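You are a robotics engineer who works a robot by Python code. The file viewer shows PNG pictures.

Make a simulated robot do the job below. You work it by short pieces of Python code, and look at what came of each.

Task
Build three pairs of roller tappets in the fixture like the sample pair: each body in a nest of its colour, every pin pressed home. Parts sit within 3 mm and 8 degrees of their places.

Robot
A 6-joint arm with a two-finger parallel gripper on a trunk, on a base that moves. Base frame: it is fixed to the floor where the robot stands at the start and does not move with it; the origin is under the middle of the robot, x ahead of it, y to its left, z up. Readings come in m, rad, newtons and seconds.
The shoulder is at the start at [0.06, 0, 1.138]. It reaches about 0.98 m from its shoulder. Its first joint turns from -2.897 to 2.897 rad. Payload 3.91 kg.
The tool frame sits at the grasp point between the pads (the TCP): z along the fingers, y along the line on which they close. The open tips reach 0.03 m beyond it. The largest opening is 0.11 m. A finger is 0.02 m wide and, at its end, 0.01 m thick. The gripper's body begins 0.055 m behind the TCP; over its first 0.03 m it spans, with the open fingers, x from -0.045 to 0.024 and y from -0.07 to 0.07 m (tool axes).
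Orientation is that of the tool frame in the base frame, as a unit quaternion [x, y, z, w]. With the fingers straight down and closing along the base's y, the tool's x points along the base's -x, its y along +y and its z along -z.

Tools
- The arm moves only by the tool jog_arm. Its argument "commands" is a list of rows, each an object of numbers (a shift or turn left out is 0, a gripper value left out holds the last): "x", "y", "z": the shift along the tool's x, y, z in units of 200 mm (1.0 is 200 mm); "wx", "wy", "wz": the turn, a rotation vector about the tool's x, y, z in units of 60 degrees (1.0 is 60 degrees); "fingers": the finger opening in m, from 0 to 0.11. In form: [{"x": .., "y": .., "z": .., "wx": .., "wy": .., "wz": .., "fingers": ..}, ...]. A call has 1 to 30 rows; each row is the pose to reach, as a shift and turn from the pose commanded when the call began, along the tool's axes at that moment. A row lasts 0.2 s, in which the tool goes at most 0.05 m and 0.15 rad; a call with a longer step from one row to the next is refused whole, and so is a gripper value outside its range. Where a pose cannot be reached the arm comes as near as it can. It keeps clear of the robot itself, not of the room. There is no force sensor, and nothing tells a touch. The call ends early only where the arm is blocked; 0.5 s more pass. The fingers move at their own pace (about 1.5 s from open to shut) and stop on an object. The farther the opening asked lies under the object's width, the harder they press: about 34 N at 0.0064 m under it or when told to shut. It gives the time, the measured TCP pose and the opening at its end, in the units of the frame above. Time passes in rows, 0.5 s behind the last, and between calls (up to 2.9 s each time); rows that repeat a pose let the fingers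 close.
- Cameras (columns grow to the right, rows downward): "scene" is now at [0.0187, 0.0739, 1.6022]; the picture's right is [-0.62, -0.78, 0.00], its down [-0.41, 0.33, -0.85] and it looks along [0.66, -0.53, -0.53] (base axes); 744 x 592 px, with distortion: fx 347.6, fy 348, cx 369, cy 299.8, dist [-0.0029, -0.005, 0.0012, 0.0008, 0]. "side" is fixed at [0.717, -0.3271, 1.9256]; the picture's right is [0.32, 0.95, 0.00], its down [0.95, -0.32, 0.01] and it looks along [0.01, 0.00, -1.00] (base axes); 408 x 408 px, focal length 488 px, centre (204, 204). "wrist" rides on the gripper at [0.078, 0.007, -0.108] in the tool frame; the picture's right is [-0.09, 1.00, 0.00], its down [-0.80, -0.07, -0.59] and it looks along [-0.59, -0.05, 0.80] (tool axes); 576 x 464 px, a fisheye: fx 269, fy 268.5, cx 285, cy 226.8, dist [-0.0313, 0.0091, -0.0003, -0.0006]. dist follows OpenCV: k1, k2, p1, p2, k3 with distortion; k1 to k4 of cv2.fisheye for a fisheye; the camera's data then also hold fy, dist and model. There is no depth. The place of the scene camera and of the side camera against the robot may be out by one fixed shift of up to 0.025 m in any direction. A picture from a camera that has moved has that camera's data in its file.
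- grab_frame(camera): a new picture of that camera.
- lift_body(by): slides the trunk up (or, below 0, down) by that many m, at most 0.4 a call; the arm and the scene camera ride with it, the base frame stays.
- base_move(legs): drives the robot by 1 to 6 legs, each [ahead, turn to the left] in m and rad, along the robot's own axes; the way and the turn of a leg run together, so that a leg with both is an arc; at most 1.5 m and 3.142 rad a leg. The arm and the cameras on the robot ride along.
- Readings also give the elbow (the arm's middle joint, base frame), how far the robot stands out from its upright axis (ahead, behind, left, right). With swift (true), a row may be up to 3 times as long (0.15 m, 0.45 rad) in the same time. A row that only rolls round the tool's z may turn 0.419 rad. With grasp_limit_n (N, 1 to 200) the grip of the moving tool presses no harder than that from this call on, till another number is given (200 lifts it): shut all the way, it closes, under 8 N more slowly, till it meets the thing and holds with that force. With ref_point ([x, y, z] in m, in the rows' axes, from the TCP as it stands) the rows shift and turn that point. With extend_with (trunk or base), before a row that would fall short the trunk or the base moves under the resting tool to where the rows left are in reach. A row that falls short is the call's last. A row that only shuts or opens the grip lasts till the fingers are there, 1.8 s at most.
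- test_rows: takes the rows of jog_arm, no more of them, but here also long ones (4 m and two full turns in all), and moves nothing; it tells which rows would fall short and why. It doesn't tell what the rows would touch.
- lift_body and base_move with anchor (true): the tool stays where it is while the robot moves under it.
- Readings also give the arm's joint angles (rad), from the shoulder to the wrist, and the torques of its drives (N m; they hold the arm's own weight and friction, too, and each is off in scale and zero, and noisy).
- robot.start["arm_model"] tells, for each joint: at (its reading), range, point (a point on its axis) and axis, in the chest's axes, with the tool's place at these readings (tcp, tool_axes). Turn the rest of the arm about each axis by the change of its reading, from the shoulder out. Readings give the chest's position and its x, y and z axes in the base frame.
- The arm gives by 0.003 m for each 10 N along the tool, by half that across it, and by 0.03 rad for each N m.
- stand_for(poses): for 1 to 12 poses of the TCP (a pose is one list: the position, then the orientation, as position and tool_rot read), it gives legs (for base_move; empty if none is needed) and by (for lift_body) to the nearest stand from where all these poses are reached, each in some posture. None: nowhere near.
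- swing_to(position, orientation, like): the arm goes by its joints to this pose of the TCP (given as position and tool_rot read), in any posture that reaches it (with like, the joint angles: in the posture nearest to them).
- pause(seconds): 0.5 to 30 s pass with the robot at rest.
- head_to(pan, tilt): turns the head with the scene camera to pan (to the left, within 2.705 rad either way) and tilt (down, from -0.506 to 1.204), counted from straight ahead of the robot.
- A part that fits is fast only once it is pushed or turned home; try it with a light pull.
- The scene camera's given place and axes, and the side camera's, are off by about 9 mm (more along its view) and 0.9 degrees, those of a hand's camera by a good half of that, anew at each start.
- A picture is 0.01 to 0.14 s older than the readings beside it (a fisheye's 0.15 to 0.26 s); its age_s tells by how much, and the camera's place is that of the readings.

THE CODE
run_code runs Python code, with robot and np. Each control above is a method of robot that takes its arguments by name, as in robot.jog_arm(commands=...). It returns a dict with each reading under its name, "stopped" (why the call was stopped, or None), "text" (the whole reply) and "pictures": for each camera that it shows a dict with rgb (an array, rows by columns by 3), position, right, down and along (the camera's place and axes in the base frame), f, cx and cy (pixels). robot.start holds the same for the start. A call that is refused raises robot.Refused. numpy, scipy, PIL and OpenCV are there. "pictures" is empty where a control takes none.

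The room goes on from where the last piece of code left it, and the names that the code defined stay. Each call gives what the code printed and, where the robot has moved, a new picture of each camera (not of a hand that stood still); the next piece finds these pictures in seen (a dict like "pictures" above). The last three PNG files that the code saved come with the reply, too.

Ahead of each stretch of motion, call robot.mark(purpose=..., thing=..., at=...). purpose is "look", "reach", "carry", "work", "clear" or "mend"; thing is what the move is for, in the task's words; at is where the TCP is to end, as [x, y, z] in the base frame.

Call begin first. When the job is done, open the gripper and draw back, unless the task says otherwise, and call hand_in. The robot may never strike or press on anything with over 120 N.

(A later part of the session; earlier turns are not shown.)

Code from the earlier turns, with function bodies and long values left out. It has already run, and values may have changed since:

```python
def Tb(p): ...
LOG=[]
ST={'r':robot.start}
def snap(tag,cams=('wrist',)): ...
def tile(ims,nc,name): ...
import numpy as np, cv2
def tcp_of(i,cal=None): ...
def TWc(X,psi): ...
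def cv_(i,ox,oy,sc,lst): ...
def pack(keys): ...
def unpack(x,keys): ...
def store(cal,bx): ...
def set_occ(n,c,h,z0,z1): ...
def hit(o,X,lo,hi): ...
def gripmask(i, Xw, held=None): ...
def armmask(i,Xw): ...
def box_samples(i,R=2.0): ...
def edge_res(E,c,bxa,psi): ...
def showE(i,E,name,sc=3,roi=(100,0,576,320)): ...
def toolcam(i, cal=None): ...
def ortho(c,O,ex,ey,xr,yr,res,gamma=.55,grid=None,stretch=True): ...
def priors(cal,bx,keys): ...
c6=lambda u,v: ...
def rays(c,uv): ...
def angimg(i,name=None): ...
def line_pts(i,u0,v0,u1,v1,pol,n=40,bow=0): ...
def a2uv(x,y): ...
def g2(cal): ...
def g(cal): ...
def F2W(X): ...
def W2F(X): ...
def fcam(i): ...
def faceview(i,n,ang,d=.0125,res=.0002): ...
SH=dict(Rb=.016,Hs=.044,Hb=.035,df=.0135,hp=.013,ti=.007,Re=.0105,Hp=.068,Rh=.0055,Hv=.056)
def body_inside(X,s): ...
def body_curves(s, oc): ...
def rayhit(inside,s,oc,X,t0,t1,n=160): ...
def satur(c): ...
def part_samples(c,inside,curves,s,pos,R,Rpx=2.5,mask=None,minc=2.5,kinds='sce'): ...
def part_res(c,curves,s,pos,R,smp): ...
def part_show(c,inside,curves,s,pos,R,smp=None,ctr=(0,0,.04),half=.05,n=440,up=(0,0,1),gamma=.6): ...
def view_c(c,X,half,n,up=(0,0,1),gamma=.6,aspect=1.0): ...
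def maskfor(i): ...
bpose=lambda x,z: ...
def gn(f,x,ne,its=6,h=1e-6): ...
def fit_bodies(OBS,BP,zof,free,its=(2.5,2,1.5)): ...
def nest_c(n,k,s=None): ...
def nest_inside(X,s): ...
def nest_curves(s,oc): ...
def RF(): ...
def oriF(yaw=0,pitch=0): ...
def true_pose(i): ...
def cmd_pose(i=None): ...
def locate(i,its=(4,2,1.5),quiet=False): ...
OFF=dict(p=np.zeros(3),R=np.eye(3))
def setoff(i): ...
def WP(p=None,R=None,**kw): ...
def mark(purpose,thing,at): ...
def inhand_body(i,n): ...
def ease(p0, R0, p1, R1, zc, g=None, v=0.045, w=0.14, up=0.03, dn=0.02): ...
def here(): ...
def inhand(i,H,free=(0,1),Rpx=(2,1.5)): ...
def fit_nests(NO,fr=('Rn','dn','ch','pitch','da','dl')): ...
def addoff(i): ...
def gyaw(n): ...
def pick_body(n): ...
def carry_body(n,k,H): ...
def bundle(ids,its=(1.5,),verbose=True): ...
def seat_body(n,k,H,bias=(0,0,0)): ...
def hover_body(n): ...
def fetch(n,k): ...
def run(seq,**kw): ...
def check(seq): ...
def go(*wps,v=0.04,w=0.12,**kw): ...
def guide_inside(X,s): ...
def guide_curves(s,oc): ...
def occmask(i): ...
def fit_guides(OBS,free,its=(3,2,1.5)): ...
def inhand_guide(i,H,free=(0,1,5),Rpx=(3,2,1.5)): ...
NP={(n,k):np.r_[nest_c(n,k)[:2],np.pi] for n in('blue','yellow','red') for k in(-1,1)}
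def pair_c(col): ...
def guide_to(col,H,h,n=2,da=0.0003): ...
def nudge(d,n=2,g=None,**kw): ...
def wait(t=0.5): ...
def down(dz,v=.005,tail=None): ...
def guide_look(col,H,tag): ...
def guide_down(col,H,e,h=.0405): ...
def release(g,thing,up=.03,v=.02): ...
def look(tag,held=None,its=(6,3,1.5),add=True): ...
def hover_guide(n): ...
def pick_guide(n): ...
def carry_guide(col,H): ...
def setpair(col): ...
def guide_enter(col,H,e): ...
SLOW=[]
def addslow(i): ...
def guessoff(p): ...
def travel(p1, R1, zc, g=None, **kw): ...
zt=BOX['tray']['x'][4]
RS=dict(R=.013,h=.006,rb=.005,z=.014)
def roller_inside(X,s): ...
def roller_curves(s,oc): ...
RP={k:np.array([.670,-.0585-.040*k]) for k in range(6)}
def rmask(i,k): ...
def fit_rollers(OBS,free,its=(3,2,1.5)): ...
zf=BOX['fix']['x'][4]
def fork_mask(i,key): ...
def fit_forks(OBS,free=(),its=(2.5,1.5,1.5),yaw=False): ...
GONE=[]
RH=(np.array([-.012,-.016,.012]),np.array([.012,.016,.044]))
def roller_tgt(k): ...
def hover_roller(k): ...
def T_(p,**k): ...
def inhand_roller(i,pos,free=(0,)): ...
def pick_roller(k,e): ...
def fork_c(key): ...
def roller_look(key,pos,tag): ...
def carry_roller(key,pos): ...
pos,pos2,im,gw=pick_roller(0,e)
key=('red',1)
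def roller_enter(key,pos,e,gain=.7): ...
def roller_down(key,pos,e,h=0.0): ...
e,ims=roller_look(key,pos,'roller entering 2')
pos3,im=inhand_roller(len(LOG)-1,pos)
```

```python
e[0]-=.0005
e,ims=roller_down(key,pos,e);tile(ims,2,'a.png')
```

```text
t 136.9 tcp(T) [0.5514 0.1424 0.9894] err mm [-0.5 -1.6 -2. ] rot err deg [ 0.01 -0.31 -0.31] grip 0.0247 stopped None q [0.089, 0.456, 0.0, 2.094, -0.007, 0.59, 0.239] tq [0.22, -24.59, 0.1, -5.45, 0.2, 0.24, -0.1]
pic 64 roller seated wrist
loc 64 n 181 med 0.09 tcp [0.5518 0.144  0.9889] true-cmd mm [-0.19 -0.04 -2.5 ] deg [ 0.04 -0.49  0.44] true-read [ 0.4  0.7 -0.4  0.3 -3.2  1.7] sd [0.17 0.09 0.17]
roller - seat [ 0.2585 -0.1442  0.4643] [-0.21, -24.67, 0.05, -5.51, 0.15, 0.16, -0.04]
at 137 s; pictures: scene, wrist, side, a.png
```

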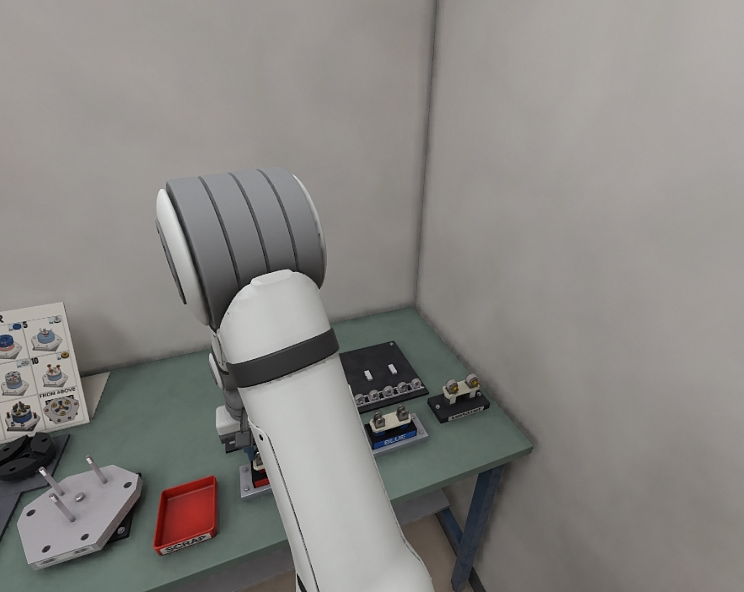

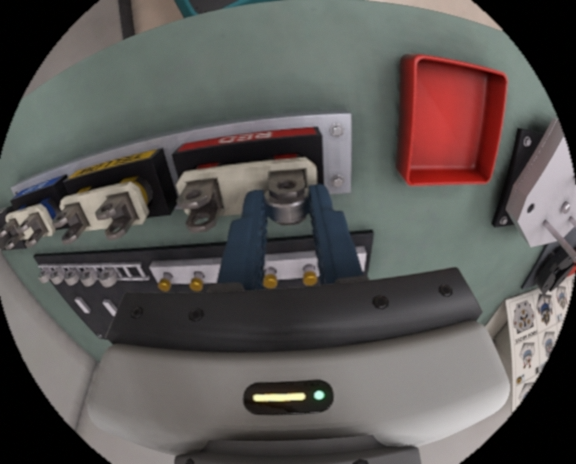

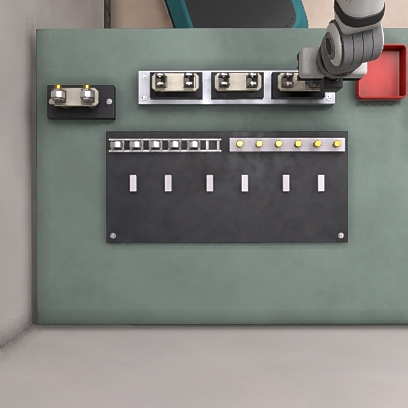

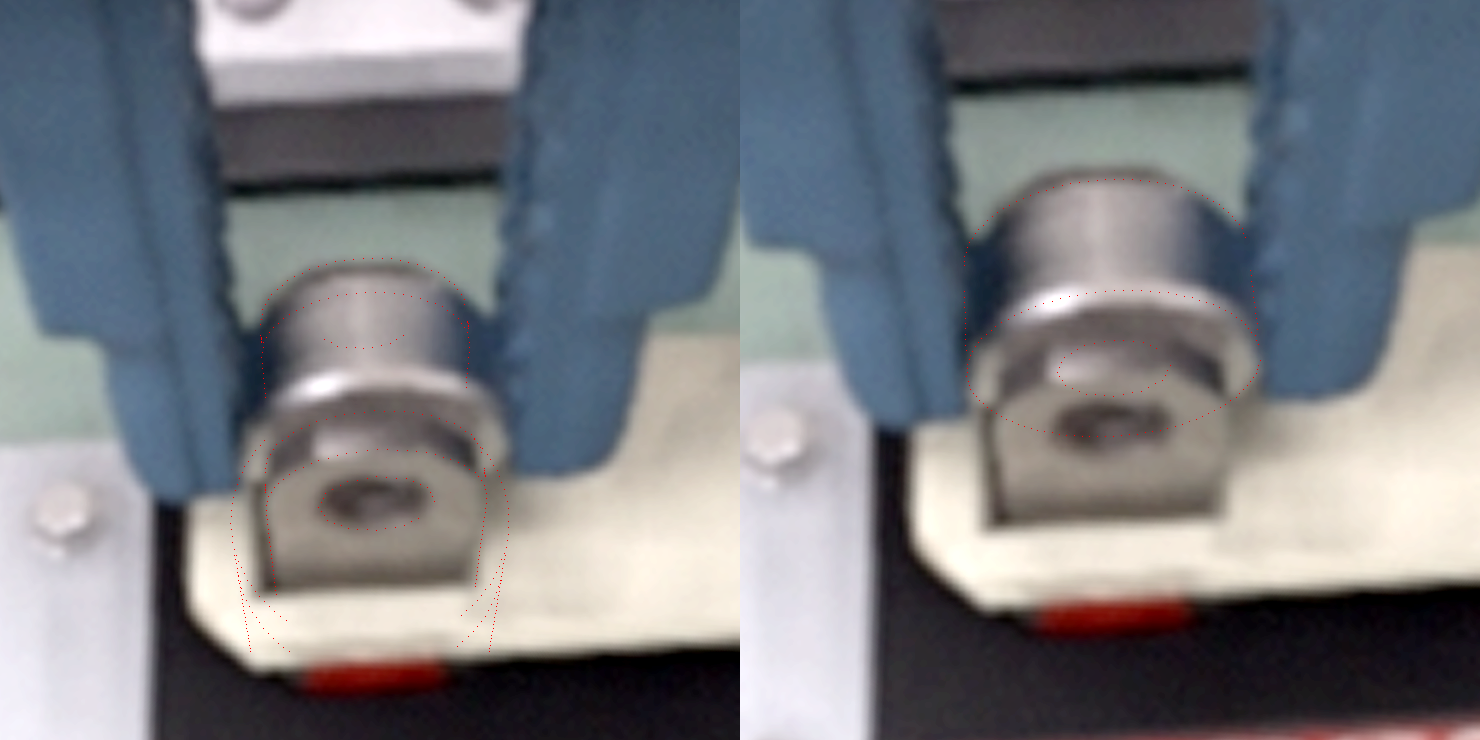

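```python
addslow(len(LOG)-1)
r=nudge([0,0,-.002],1)
e,ims=roller_look(key,pos,'roller resting')
release(.0305,'roller',.022)
e,im=hover_roller(1)
tile(ims,2,'a.png')
```

```text
t 138.0 tcp(T) [0.5511 0.1434 0.9887] err mm [-0.8 -0.7 -0.7] rot err deg [ 0.03 -0.2  -0.43] grip 0.0247 stopped None q [0.087, 0.457, 0.0, 2.096, -0.007, 0.586, 0.241] tq [-0.16, -23.94, 0.07, -5.66, 0.25, 0.08, -0.09]
pic 65 roller resting wrist
loc 65 n 178 med 0.08 tcp [0.5515 0.1446 0.9871] true-cmd mm [-0.42  0.54 -2.28] deg [-0.   -0.45  0.44] true-read [ 0.3  0.5 -1.6 -1.9 -2.8  1.6] sd [0.16 0.09 0.17]
roller - seat [ 0.0121  0.4195 -1.307 ] [-0.25, -24.87, 0.12, -5.37, 0.17, 0.24, -0.06]
t 139.9 tcp(T) [0.5513 0.1429 1.0106] err mm [-0.6 -1.1 -0.8] rot err deg [ 0.01 -0.31 -0.31] grip 0.0306 stopped None q [0.091, 0.415, 0.0, 2.084, -0.007, 0.641, 0.237] tq [-0.59, -22.98, 0.0, -6.05, 0.09, 0.02, 0.0]
t 142.6 tcp(T) [ 0.6729 -0.1001  0.9473] err mm [ 2.7 -1.6 -1.1] rot err deg [-0.06  0.01 -0.38] grip 0.0306 stopped None q [0.571, 0.75, 0.0, 1.669, 0.002, 0.726, -0.251] tq [-0.66, -32.27, 0.08, -6.3, 0.12, -0.1, 0.0]
pic 66 hover roller 1 wrist
loc 66 n 356 med 0.09 tcp [ 0.6719 -0.0996  0.9475] true-cmd mm [ 1.68 -1.14 -0.94] deg [ 0.04 -0.03  0.24] true-read [-0.7 -0.1 -0.1 -0.5 -0.1 -1.9] sd [0.07 0.1  0.07]
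tcp - target [ 1.5627 -1.3058 20.5775]
1 [ 0.6703 -0.0984] [0.0597 0.0575]
shift [-0.0334 -0.1643]
at 143 s; pictures: scene, wrist, side, a.png
```

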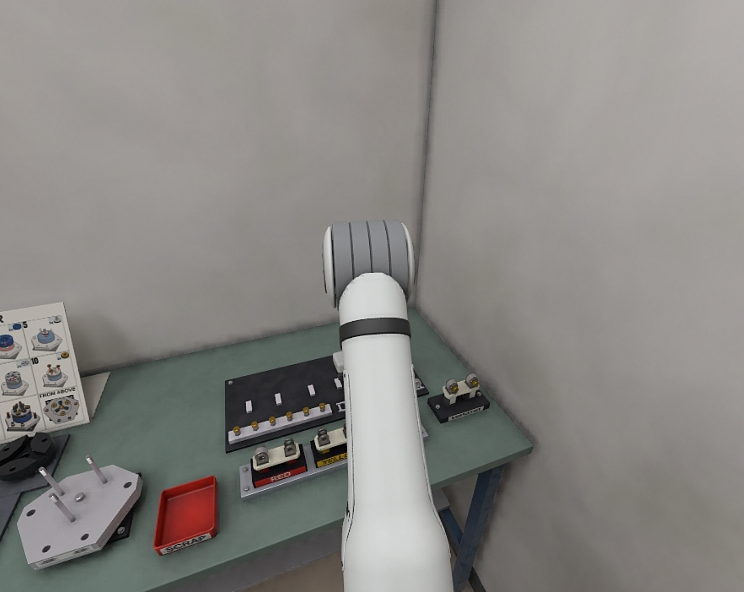

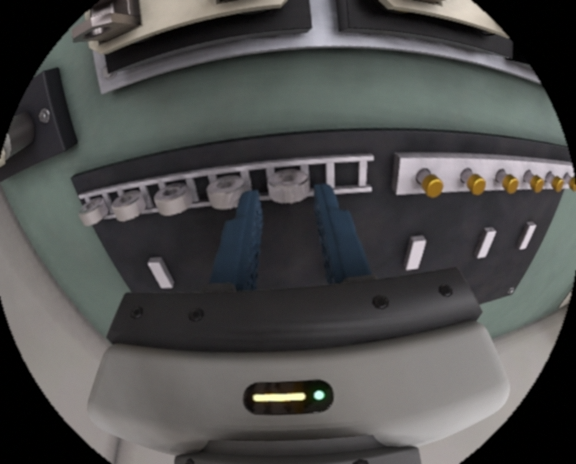

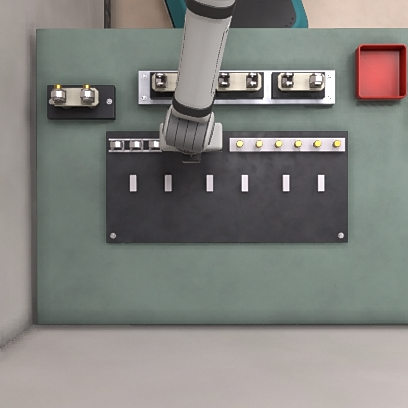

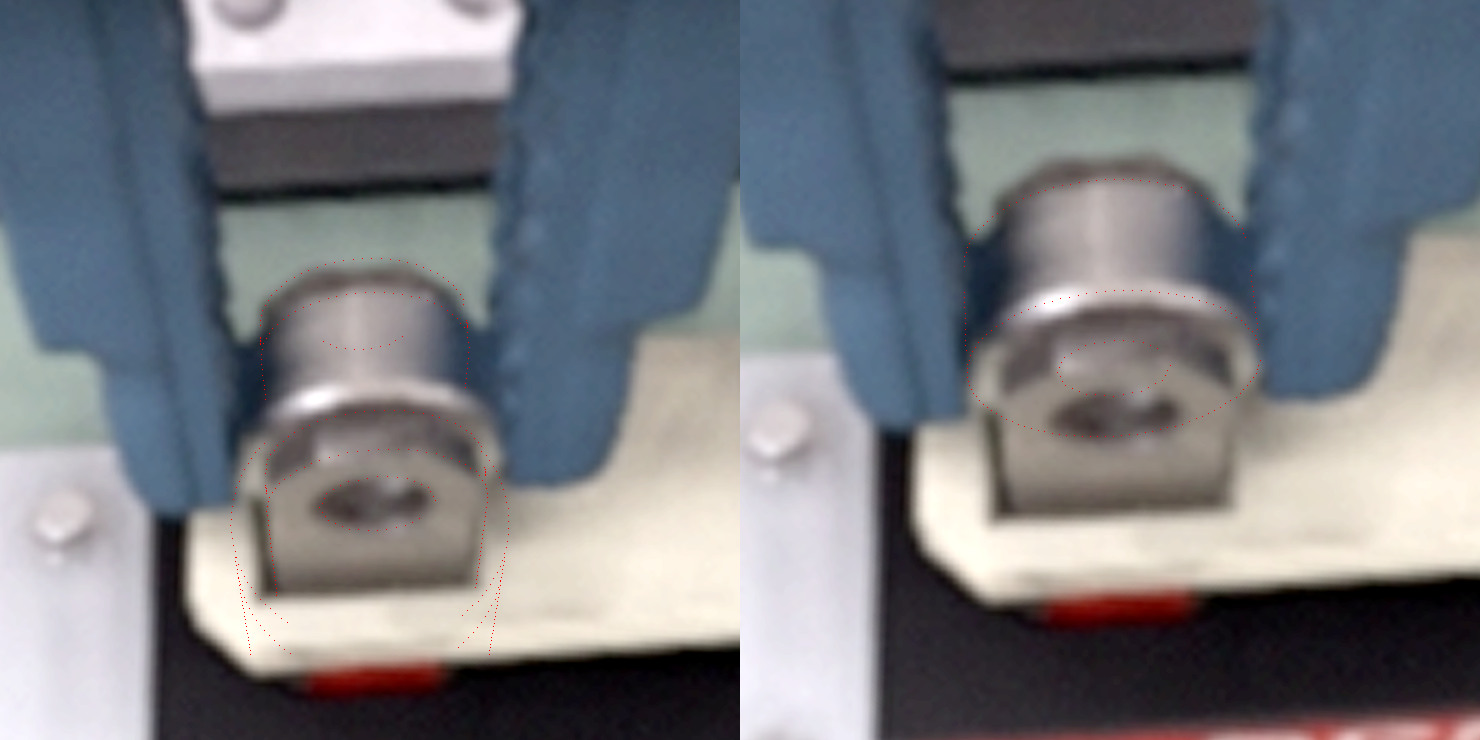

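```python
def fork_c(key): return np.r_[NP[key][0]+.0004,NP[key][1],zf+.0625]
def carry_roller(key,pos):
    seat=fork_c(key)-oriF(0)@pos;mark('carry','roller',seat)
    travel(seat+[0,0,.0245+.003],oriF(0),1.045)
    return roller_look(key,pos,'roller over fork')
def roller_enter(key,pos,e,gain=.8):
    pc,Rc=cmd_pose();t=pc-e*[gain,gain,1]
    go(T_(t+[0,0,.026]),T_(t+[0,0,.018],v=.0027))
    e,ims=roller_look(key,pos,'roller entering');return e,ims
pos,pos2,im,gw=pick_roller(1,e)
key=('red',-1)
if abs(gw-.0247)<.002:
    e,ims=carry_roller(key,pos);tile(ims,2,'a.png')
else: tile([im],1,'a.png')
```

```text
t 145.3 tcp(T) [ 0.6707 -0.0983  0.9275] err mm [ 1.4 -0.7 -0.8] rot err deg [-0.06  0.01 -0.38] grip 0.0244 stopped None q [0.571, 0.782, 0.0, 1.674, 0.002, 0.688, -0.25] tq [-0.18, -33.13, 0.03, -5.95, 0.15, -0.11, -0.04]
pic 67 closed roller 1 wrist
loc 67 n 347 med 0.13 tcp [ 0.6702 -0.0989  0.9273] true-cmd mm [ 1.02 -1.31 -1.07] deg [ 0.08 -0.03  0.22] true-read [-0.5 -0.5 -0.  -0.4 -0.4 -3.1] sd [0.05 0.08 0.06]
predicted [-0.164   0.568  28.8675]
roller in hand [-0.1896  0.     28.8675] 18
t 148.1 tcp(T) [0.55   0.0884 1.0152] err mm [-0.7 -1.1 -0.7] rot err deg [ 0.06 -0.26 -0.47] grip 0.0244 stopped None q [0.211, 0.387, 0.0, 2.114, -0.005, 0.642, 0.117] tq [-0.31, -23.06, 0.08, -5.89, 0.15, -0.06, -0.02]
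pic 68 roller over fork wrist
loc 68 n 229 med 0.11 tcp [0.551  0.0889 1.0142] true-cmd mm [ 0.25 -0.69 -1.69] deg [ 0.01 -0.42  0.42] true-read [ 0.9  0.2 -0.9  0.3 -3.   0.2] sd [0.14 0.16 0.12]
roller - seat [ 0.4569 -0.1303 27.4149] [-0.09, -23.4, 0.14, -6.13, 0.13, -0.01, -0.04]
at 149 s; pictures: scene, wrist, side, a.png
```

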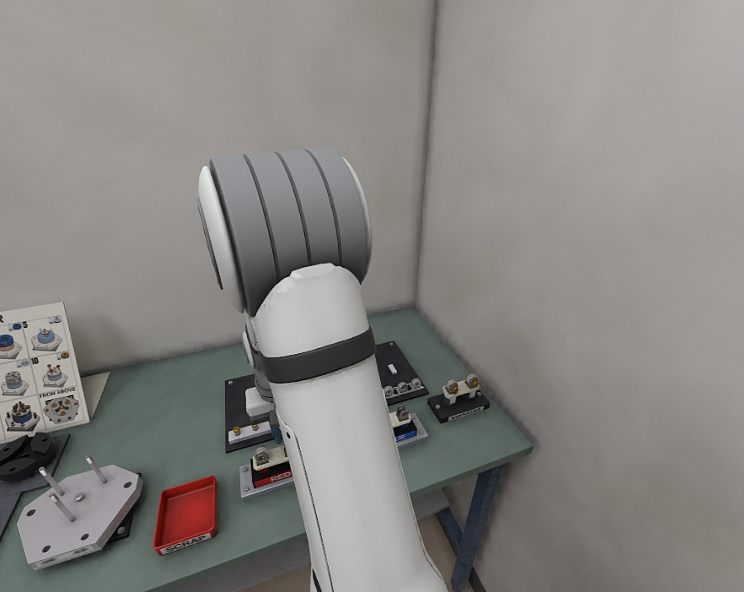

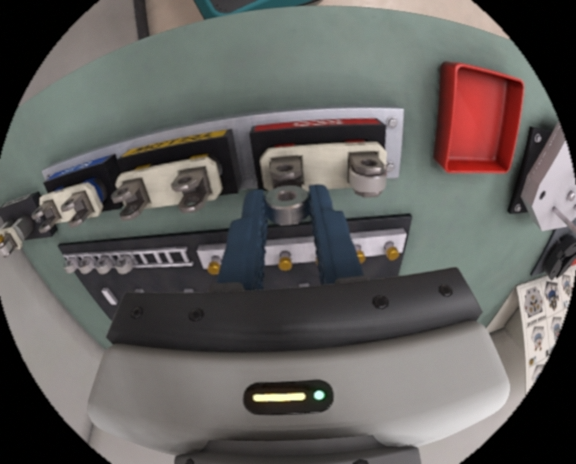

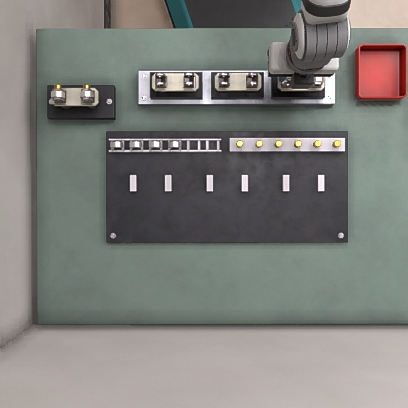

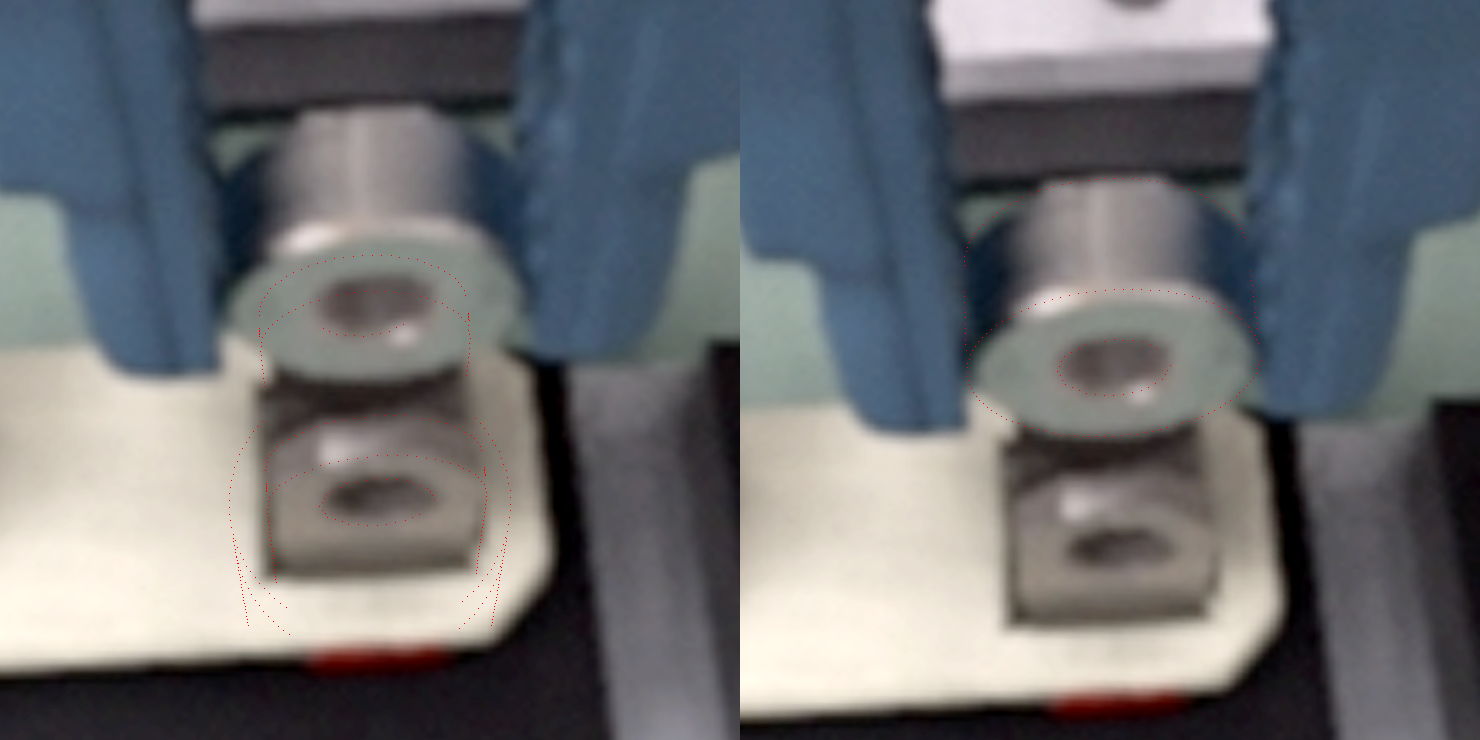

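```python
def place_roller(key,pos,e):
    e,ims=roller_enter(key,pos,e)
    if not(e[2]<.0198): tile(ims,2,'a.png');print('CAUGHT');return False,e
    addslow(len(LOG)-1)
    e,ims=roller_down(key,pos,e);tile(ims,2,'a.png')
    if e[2]>.002: print('HIGH');return False,e
    addslow(len(LOG)-1)
    release(.0305,'roller',.022);return True,e
def fetch_roller(k,key):
    e,im=hover_roller(k)
    pos,pos2,im,gw=pick_roller(k,e)
    if abs(gw-.0247)>.002 or abs(pos2[0]-pos[0])>.0007: tile([im],1,'b.png');print('GRIP?');return None,None
    pos=(pos+pos2)/2
    e,ims=carry_roller(key,pos);tile(ims,2,'b.png');return pos,e
ok,e=place_roller(key,pos,e)
if ok:
    key=('yellow',1);pos,e=fetch_roller(2,key)
```

```text
t 149.7 tcp(T) [0.549  0.0892 1.0035] err mm [-1.3 -0.5 -3. ] rot err deg [ 0.06 -0.26 -0.47] grip 0.0244 stopped None q [0.208, 0.407, 0.0, 2.124, -0.007, 0.611, 0.12] tq [-0.22, -23.9, 0.16, -5.47, 0.23, 0.13, -0.1]
pic 69 roller entering wrist
loc 69 n 231 med 0.10 tcp [0.5492 0.09   1.0031] true-cmd mm [-1.16  0.27 -3.35] deg [ 0.09 -0.41  0.44] true-read [ 0.   0.2 -0.4  1.8 -3.3 -0.9] sd [0.13 0.15 0.12]
roller - seat [-1.321   0.9796 16.3371] [-0.18, -24.19, 0.04, -5.81, 0.13, 0.18, -0.04]
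t 151.5 tcp(T) [0.5498 0.0888 0.989 ] err mm [-1.2 -0.2 -1.1] rot err deg [-0.04 -0.13 -0.47] grip 0.0244 stopped None q [0.213, 0.442, 0.0, 2.128, -0.005, 0.574, 0.115] tq [-0.2, -24.49, 0.07, -5.85, 0.07, -0.04, 0.0]
pic 70 roller seated wrist
loc 70 n 186 med 0.11 tcp [0.5505 0.0883 0.9879] true-cmd mm [-0.55 -0.76 -2.24] deg [ 0.04 -0.56  0.43] true-read [ 0.4 -0.4 -1.  -0.4 -5.3 -0.2] sd [0.13 0.11 0.12]
roller - seat [ 0.0187 -0.7686  1.1165] [-0.19, -24.59, 0.12, -5.66, 0.11, 0.03, -0.03]
t 153.6 tcp(T) [0.5486 0.0879 1.0118] err mm [-2.4 -1.  -0.3] rot err deg [ 0.06 -0.26 -0.47] grip 0.0307 stopped None q [0.209, 0.391, 0.0, 2.121, -0.005, 0.63, 0.117] tq [-0.06, -23.46, 0.13, -5.65, 0.12, 0.08, -0.05]
t 156.4 tcp(T) [ 0.6697 -0.1385  0.9475] err mm [-0.3 -0.9 -1.4] rot err deg [ 0.18 -0.11 -0.4 ] grip 0.0307 stopped None q [0.635, 0.766, 0.0, 1.635, -0.005, 0.74, -0.307] tq [-0.51, -33.57, 0.13, -6.23, 0.1, -0.12, 0.01]
pic 71 hover roller 2 wrist
loc 71 n 344 med 0.08 tcp [ 0.6703 -0.1382  0.9468] true-cmd mm [ 0.42 -0.55 -2.11] deg [-0.19 -0.16  0.28] true-read [-0.1 -0.2 -0.4 -0.5 -0.9 -1.1] sd [0.05 0.07 0.07]
tcp - target [-0.0815  0.054  19.9053]
2 [ 0.6702 -0.1384] [0.0603 0.0695]
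shift [-0.1617 -0.2236]
t 159.1 tcp(T) [ 0.6701 -0.1377  0.9283] err mm [ 0.2 -0.1 -1.2] rot err deg [ 0.09  0.02 -0.4 ] grip 0.0245 stopped None q [0.634, 0.798, 0.0, 1.637, -0.005, 0.707, -0.307] tq [-0.1, -34.06, -0.07, -6.25, 0.14, 0.03, -0.07]
pic 72 closed roller 2 wrist
loc 72 n 331 med 0.10 tcp [ 0.6701 -0.1378  0.9279] true-cmd mm [ 0.22 -0.17 -1.64] deg [-0.2  -0.14  0.28] true-read [-0.4 -0.6 -0.7 -2.8 -1.9 -1.6] sd [0.04 0.06 0.06]
predicted [-0.1938 -0.2795 29.4722]
roller in hand [-0.0878  0.     29.4722] 18
t 161.7 tcp(T) [0.5511 0.019  1.0145] err mm [ 0.2 -0.  -1.8] rot err deg [ 0.01 -0.21 -0.55] grip 0.0245 stopped None q [0.372, 0.387, 0.0, 2.119, -0.005, 0.637, -0.045] tq [-0.39, -23.03, 0.12, -6.22, 0.16, -0.1, 0.01]
pic 73 roller over fork wrist
loc 73 n 254 med 0.10 tcp [0.5517 0.0187 1.013 ] true-cmd mm [ 0.84 -0.37 -3.29] deg [ 0.01 -0.42  0.48] true-read [ 0.2  0.  -1.2 -0.4 -4.1 -0.7] sd [0.12 0.12 0.11]
roller - seat [ 1.1807 -0.2024 25.6339] [-0.13, -23.45, 0.1, -6.07, 0.15, 0.0, -0.03]
at 162 s; pictures: scene, wrist, side, a.png, b.png
```

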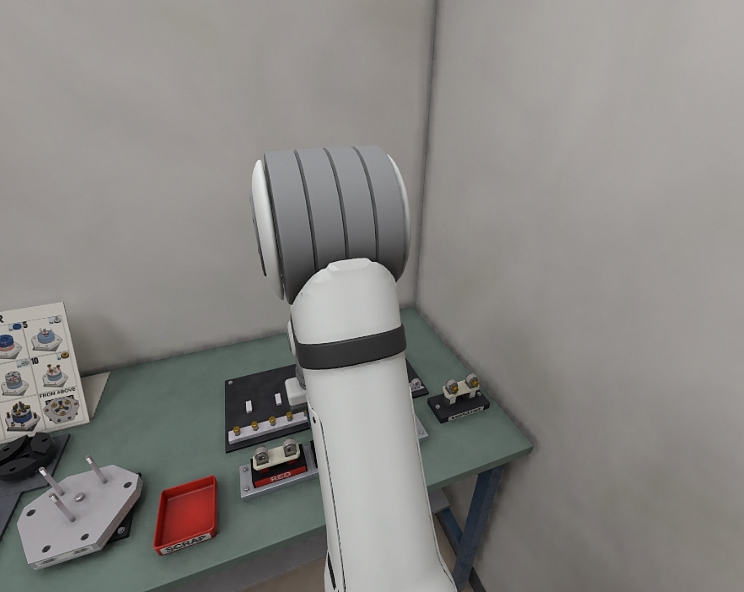

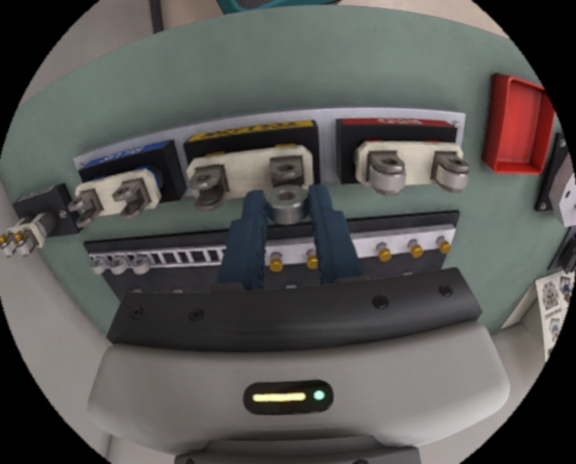

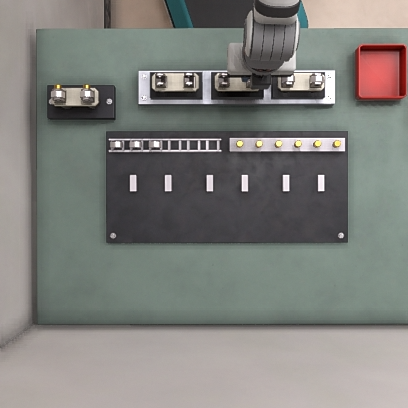

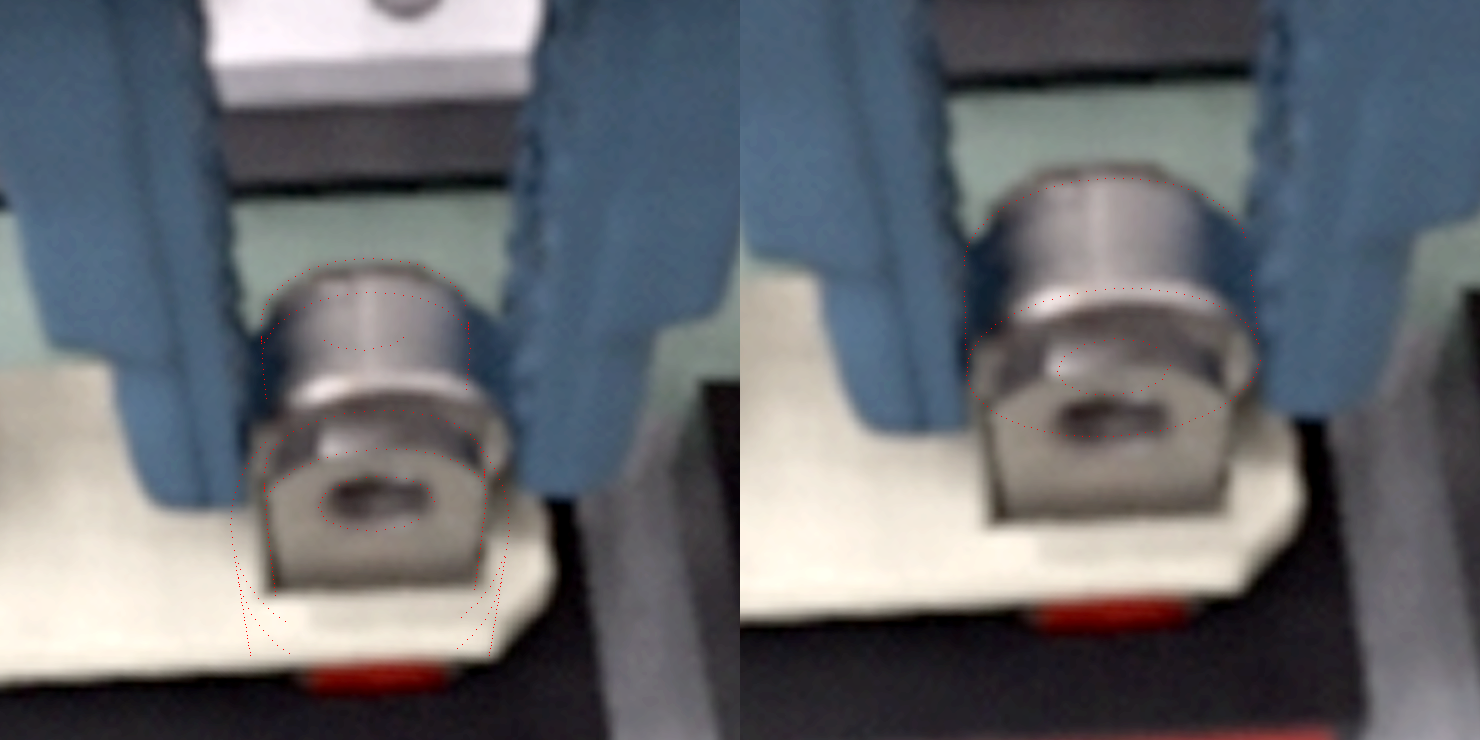

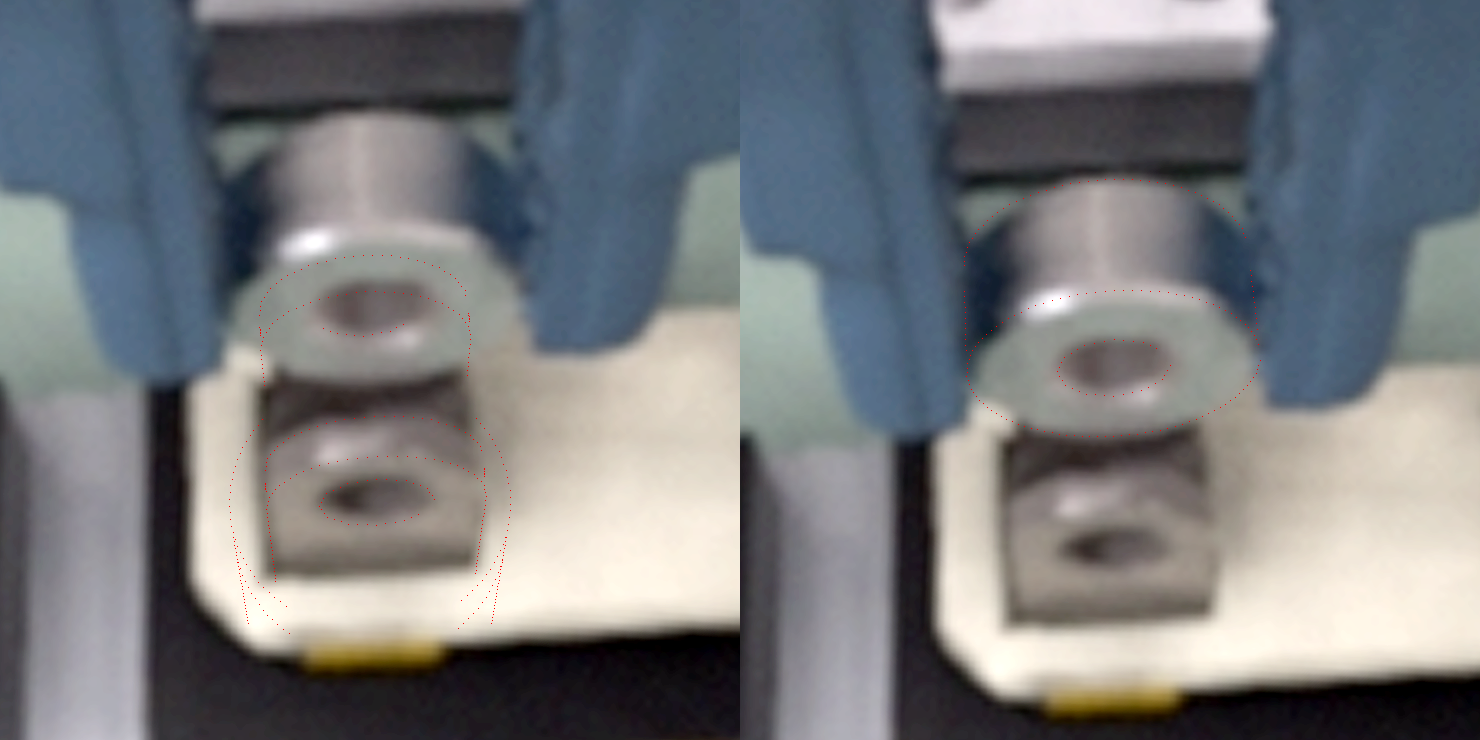

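```python
def expected(e,w=.55,n=6):
    # error expected after a slow move: blend of the present offset and the recent slow-move offsets nearby
    p,R=here();c=sorted(SLOW[-14:],key=lambda o:np.linalg.norm(o[0]-p))[:n];b=np.mean([o[1] for o in c],0)
    return e+w*(b-OFF['p'])
def roller_enter(key,pos,e):
    pc,Rc=cmd_pose();ee=expected(e);t=pc-ee;print('expected',ee*1000)
    go(T_(t+[0,0,min(.026,ee[2])]),T_(t+[0,0,.018],v=.0027))
    e,ims=roller_look(key,pos,'roller entering');return e,ims
def roller_down(key,pos,e,h=-0.0005):
    pc,Rc=cmd_pose();t=pc-expected(e)+[0,0,h]
    go(T_(t+[0,0,.002],v=.007),T_(t))
    return roller_look(key,pos,'roller seated')
ok,e=place_roller(key,pos,e)
if ok:
    key=('yellow',-1);pos,e=fetch_roller(3,key)
```

```text
expected [ 0.4898 -0.2316 26.4576]
t 163.4 tcp(T) [0.5495 0.0193 1.0052] err mm [-0.8  0.  -2.6] rot err deg [ 0.01 -0.21 -0.55] grip 0.0245 stopped None q [0.37, 0.401, 0.0, 2.126, -0.005, 0.616, -0.042] tq [-0.04, -23.47, 0.02, -5.89, 0.15, -0.09, -0.04]
pic 74 roller entering wrist
loc 74 n 258 med 0.10 tcp [0.5507 0.0194 1.0049] true-cmd mm [ 0.36  0.09 -2.9 ] deg [ 0.03 -0.41  0.48] true-read [ 0.9 -0.7 -1.3 -0.7 -3.2 -0.5] sd [0.11 0.11 0.11]
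roller - seat [ 0.206   0.4977 17.5605] [-0.25, -24.06, 0.08, -5.96, 0.14, 0.02, -0.04]
t 165.0 tcp(T) [0.5487 0.0191 0.9868] err mm [-1.7  0.1 -2.5] rot err deg [ 0.1  -0.35 -0.55] grip 0.0245 stopped None q [0.372, 0.438, 0.0, 2.136, -0.007, 0.567, -0.044] tq [-0.12, -22.08, 0.07, -5.41, 0.08, -0.03, -0.03]
pic 75 roller seated wrist
loc 75 n 213 med 0.13 tcp [0.55   0.0189 0.9871] true-cmd mm [-0.51 -0.14 -2.19] deg [-0.02 -0.54  0.47] true-read [ 0.1 -0.1  0.1 -0.9 -5.2 -0.6] sd [0.12 0.1  0.11]
roller - seat [-0.457  -0.0329 -0.3008] [0.21, -23.38, 0.03, -5.29, 0.18, -0.01, -0.09]
t 167.0 tcp(T) [0.55   0.017  1.0105] err mm [-0.4 -2.  -0.8] rot err deg [ 0.08 -0.46 -0.21] grip 0.0305 stopped None q [0.372, 0.391, 0.0, 2.126, -0.005, 0.627, -0.04] tq [-0.58, -22.43, 0.07, -6.1, 0.12, 0.12, -0.01]
t 169.6 tcp(T) [ 0.6723 -0.1763  0.9489] err mm [ 2.   1.5 -0.4] rot err deg [ 0.3  -0.16 -0.1 ] grip 0.0305 stopped None q [0.695, 0.789, 0.0, 1.58, -0.005, 0.771, -0.363] tq [-0.44, -33.99, 0.14, -6.74, 0.14, 0.07, -0.01]
pic 76 hover roller 3 wrist
loc 76 n 318 med 0.08 tcp [ 0.6713 -0.176   0.949 ] true-cmd mm [ 1.15  1.85 -0.27] deg [-0.31 -0.06  0.01] true-read [-1.4 -0.1  0.3  0.6  1.4 -1.6] sd [0.07 0.06 0.09]
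tcp - target [ 0.8944  2.1362 22.1338]
3 [ 0.6705 -0.1785] [0.0647 0.0636]
shift [ 0.1023 -0.402 ]
t 172.3 tcp(T) [ 0.671  -0.179   0.9269] err mm [ 1.3  0.2 -0.8] rot err deg [-0.31 -0.29  0.03] grip 0.0243 stopped None q [0.703, 0.827, 0.0, 1.578, 0.01, 0.737, -0.384] tq [1.42, -33.68, 0.11, -5.97, -0.17, -0.04, -0.03]
pic 77 closed roller 3 wrist
loc 77 n 303 med 0.09 tcp [ 0.6708 -0.1793  0.927 ] true-cmd mm [ 1.19 -0.09 -0.65] deg [ 0.25 -0.32  0.03] true-read [-0.2 -0.   0.2 -1.2 -0.   0.9] sd [0.05 0.05 0.1 ]
predicted [ 0.4543  1.0253 28.6265]
roller in hand [ 0.4414  0.     28.6265] 18
t 174.8 tcp(T) [ 0.5504 -0.036   1.0121] err mm [-1.2  0.7 -3.4] rot err deg [-0.07 -0.19 -0.09] grip 0.0243 stopped None q [0.497, 0.4, 0.0, 2.103, -0.002, 0.642, -0.168] tq [-0.28, -24.38, 0.07, -5.97, 0.14, -0.03, -0.04]
pic 78 roller over fork wrist
loc 78 n 257 med 0.10 tcp [ 0.5508 -0.0364  1.0116] true-cmd mm [-0.73  0.22 -3.88] deg [ 0.19 -0.41  0.13] true-read [-0.1 -0.5 -0.2  0.1 -4.4 -0.3] sd [0.13 0.14 0.11]
roller - seat [-0.5634  0.409  25.0974] [0.04, -24.0, 0.0, -6.1, 0.13, 0.01, -0.04]
at 175 s; pictures: scene, wrist, side, a.png, b.png
```

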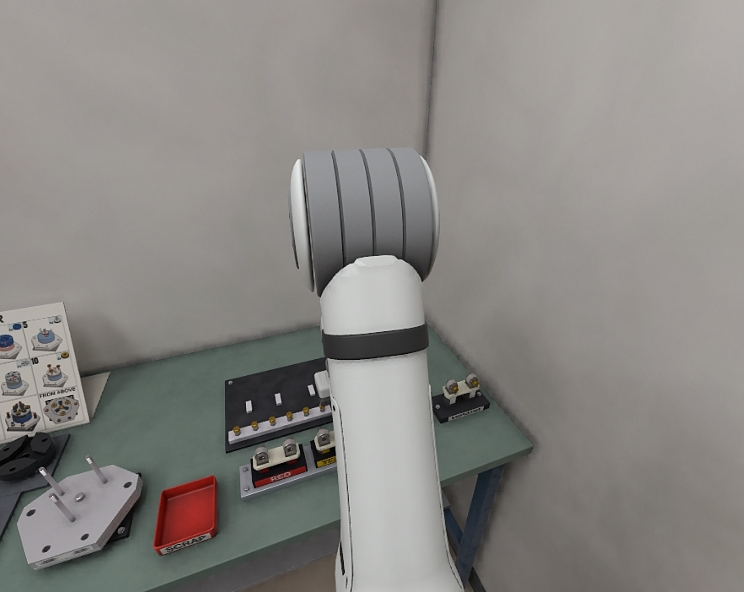

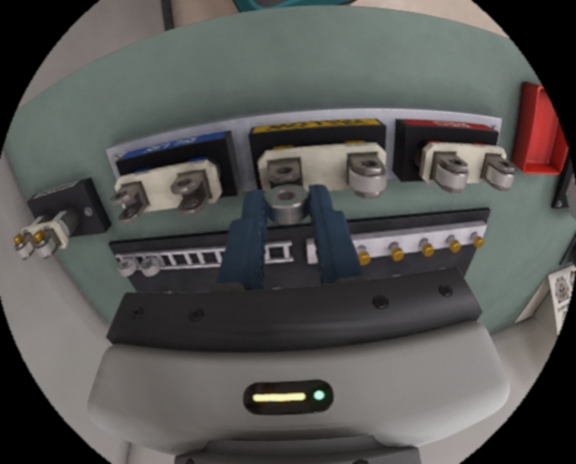

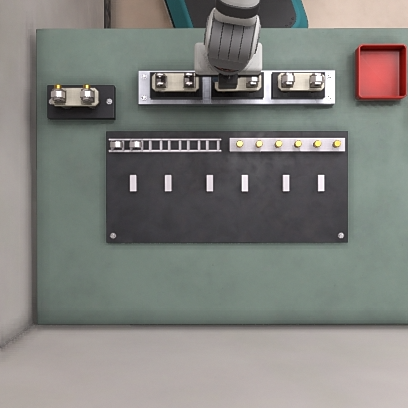

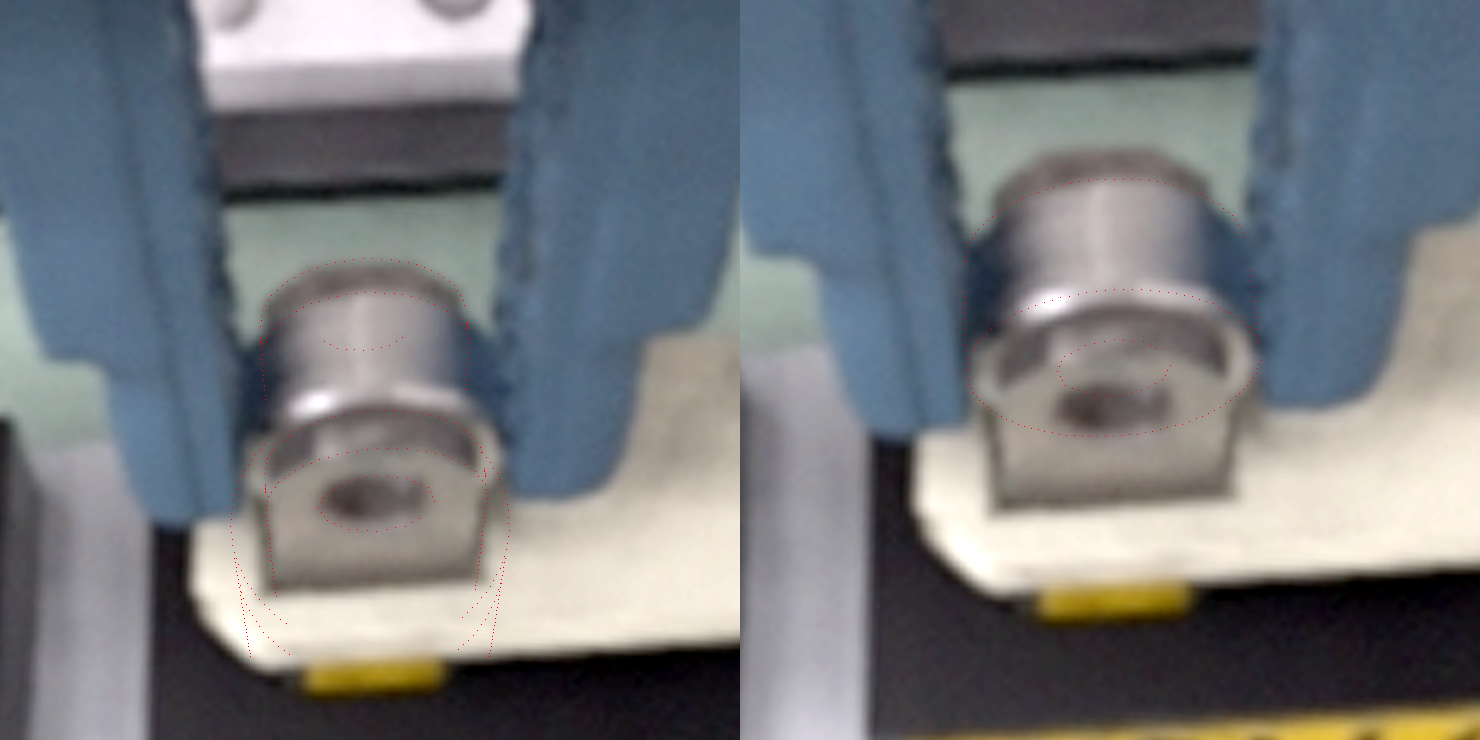

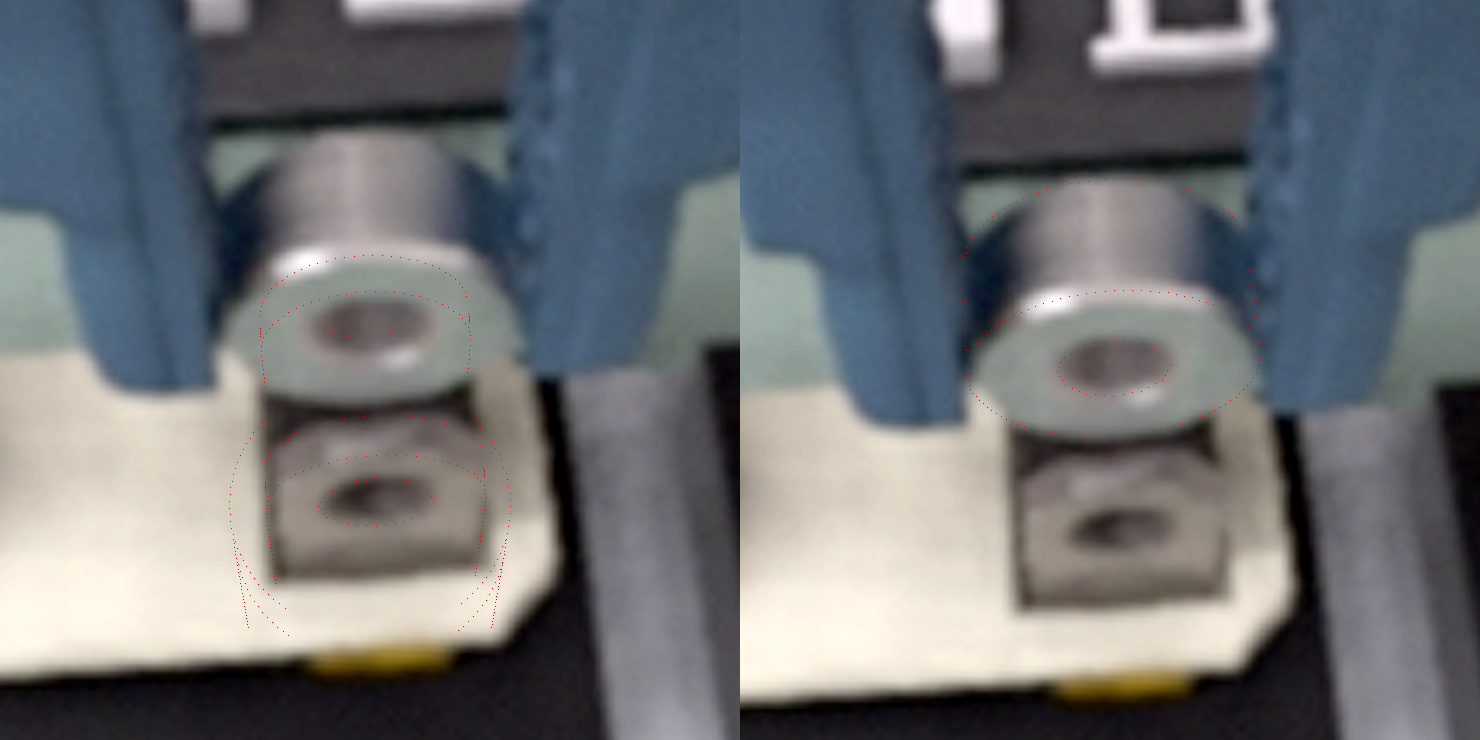

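```python
def carry_roller(key,pos):
    seat=fork_c(key)-oriF(0)@pos;mark('carry','roller',seat)
    travel(seat+[0,0,.0245+.0045],oriF(0),1.045)
    return roller_look(key,pos,'roller over fork')
ok,e=place_roller(key,pos,e)
if ok:
    key=('blue',1);pos,e=fetch_roller(4,key)
```

```text
expected [-0.3589  0.2408 26.145 ]
t 176.4 tcp(T) [ 0.5517 -0.0385  1.0062] err mm [-0.3 -1.6 -1.2] rot err deg [-0.07 -0.19 -0.09] grip 0.0243 stopped None q [0.501, 0.415, 0.0, 2.103, -0.002, 0.625, -0.171] tq [-0.45, -24.25, 0.15, -5.76, 0.16, -0.02, -0.03]
pic 79 roller entering wrist
loc 79 n 251 med 0.11 tcp [ 0.5518 -0.0379  1.0046] true-cmd mm [-0.14 -1.07 -2.76] deg [ 0.18 -0.39  0.12] true-read [ 0.7 -0.3 -1.4 -0.4 -3.6 -0.2] sd [0.13 0.13 0.11]
roller - seat [ 0.3787 -1.1206 18.0758] [-0.14, -24.44, -0.01, -5.98, 0.13, 0.06, -0.05]
t 178.0 tcp(T) [ 0.5513 -0.0376  0.9879] err mm [-0.4 -1.3 -0.6] rot err deg [-0.07 -0.19 -0.09] grip 0.0243 stopped None q [0.499, 0.452, 0.0, 2.114, -0.002, 0.578, -0.171] tq [-0.17, -25.11, 0.11, -5.31, 0.1, 0.13, 0.0]
pic 80 roller seated wrist
loc 80 n 213 med 0.14 tcp [ 0.5512 -0.0373  0.9859] true-cmd mm [-0.44 -1.14 -2.6 ] deg [ 0.19 -0.46  0.11] true-read [-0.3 -0.4 -1.3  0.  -4.9 -0.6] sd [0.12 0.11 0.1 ]
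roller - seat [-0.1819 -0.5445 -0.6408] [-0.08, -24.34, -0.03, -5.58, 0.13, 0.08, -0.05]
t 180.5 tcp(T) [ 0.5501 -0.037   1.0112] err mm [-1.5 -0.8  0.7] rot err deg [-0.07 -0.19 -0.09] grip 0.0309 stopped None q [0.499, 0.405, 0.0, 2.103, 0.0, 0.635, -0.169] tq [0.14, -22.59, 0.09, -6.11, 0.15, 0.06, -0.06]
t 183.0 tcp(T) [ 0.671  -0.2193  0.9482] err mm [ 1.1 -1.3 -0.8] rot err deg [-0.09 -0.11  0.12] grip 0.0309 stopped None q [0.761, 0.826, 0.0, 1.51, -0.002, 0.808, -0.433] tq [-0.03, -36.01, 0.1, -6.75, 0.15, -0.1, -0.08]
pic 81 hover roller 4 wrist
loc 81 n 261 med 0.08 tcp [ 0.6707 -0.2192  0.9479] true-cmd mm [ 0.92 -1.09 -1.05] deg [ 0.04 -0.15 -0.14] true-read [ 0.1  0.  -0.6 -1.   0.6 -1.3] sd [0.1  0.11 0.13]
tcp - target [ 0.2665 -0.8791 21.0331]
4 [ 0.6704 -0.2185] [0.0594 0.0658]
shift [-0.0715 -0.1861]
t 185.5 tcp(T) [ 0.6704 -0.2166  0.9259] err mm [ 0.6  0.9 -2.6] rot err deg [-0.18  0.02 -0.33] grip 0.0244 stopped None q [0.759, 0.857, 0.0, 1.513, -0.002, 0.771, -0.433] tq [-0.63, -35.74, 0.03, -6.34, 0.2, 0.1, -0.03]
pic 82 closed roller 4 wrist
loc 82 n 257 med 0.12 tcp [ 0.671  -0.2177  0.9266] true-cmd mm [ 1.34 -0.18 -1.85] deg [ 0.03 -0.1   0.13] true-read [-0.4 -0.2  0.1 -1.8  0.9 -3. ] sd [0.06 0.08 0.12]
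predicted [ 0.4465 -0.564  28.2075]
roller in hand [ 0.4631  0.     28.2075] 17
t 188.1 tcp(T) [ 0.5531 -0.1048  1.0161] err mm [ 2.1  0.3 -0.6] rot err deg [-0.11  0.23 -0.32] grip 0.0244 stopped None q [0.644, 0.429, 0.0, 2.042, -0.002, 0.674, -0.321] tq [-0.37, -24.75, 0.05, -6.18, 0.14, -0.11, -0.02]
pic 83 roller over fork wrist
loc 83 n 258 med 0.12 tcp [ 0.5527 -0.1051  1.0137] true-cmd mm [ 1.72  0.08 -3.02] deg [ 0.12 -0.22  0.15] true-read [ 0.2 -0.4 -1.9 -1.  -3.9 -1.8] sd [0.13 0.12 0.11]
roller - seat [ 1.7648  0.4003 27.6251] [0.03, -25.17, -0.01, -6.22, 0.14, 0.02, -0.04]
at 189 s; pictures: scene, wrist, side, a.png, b.png
```

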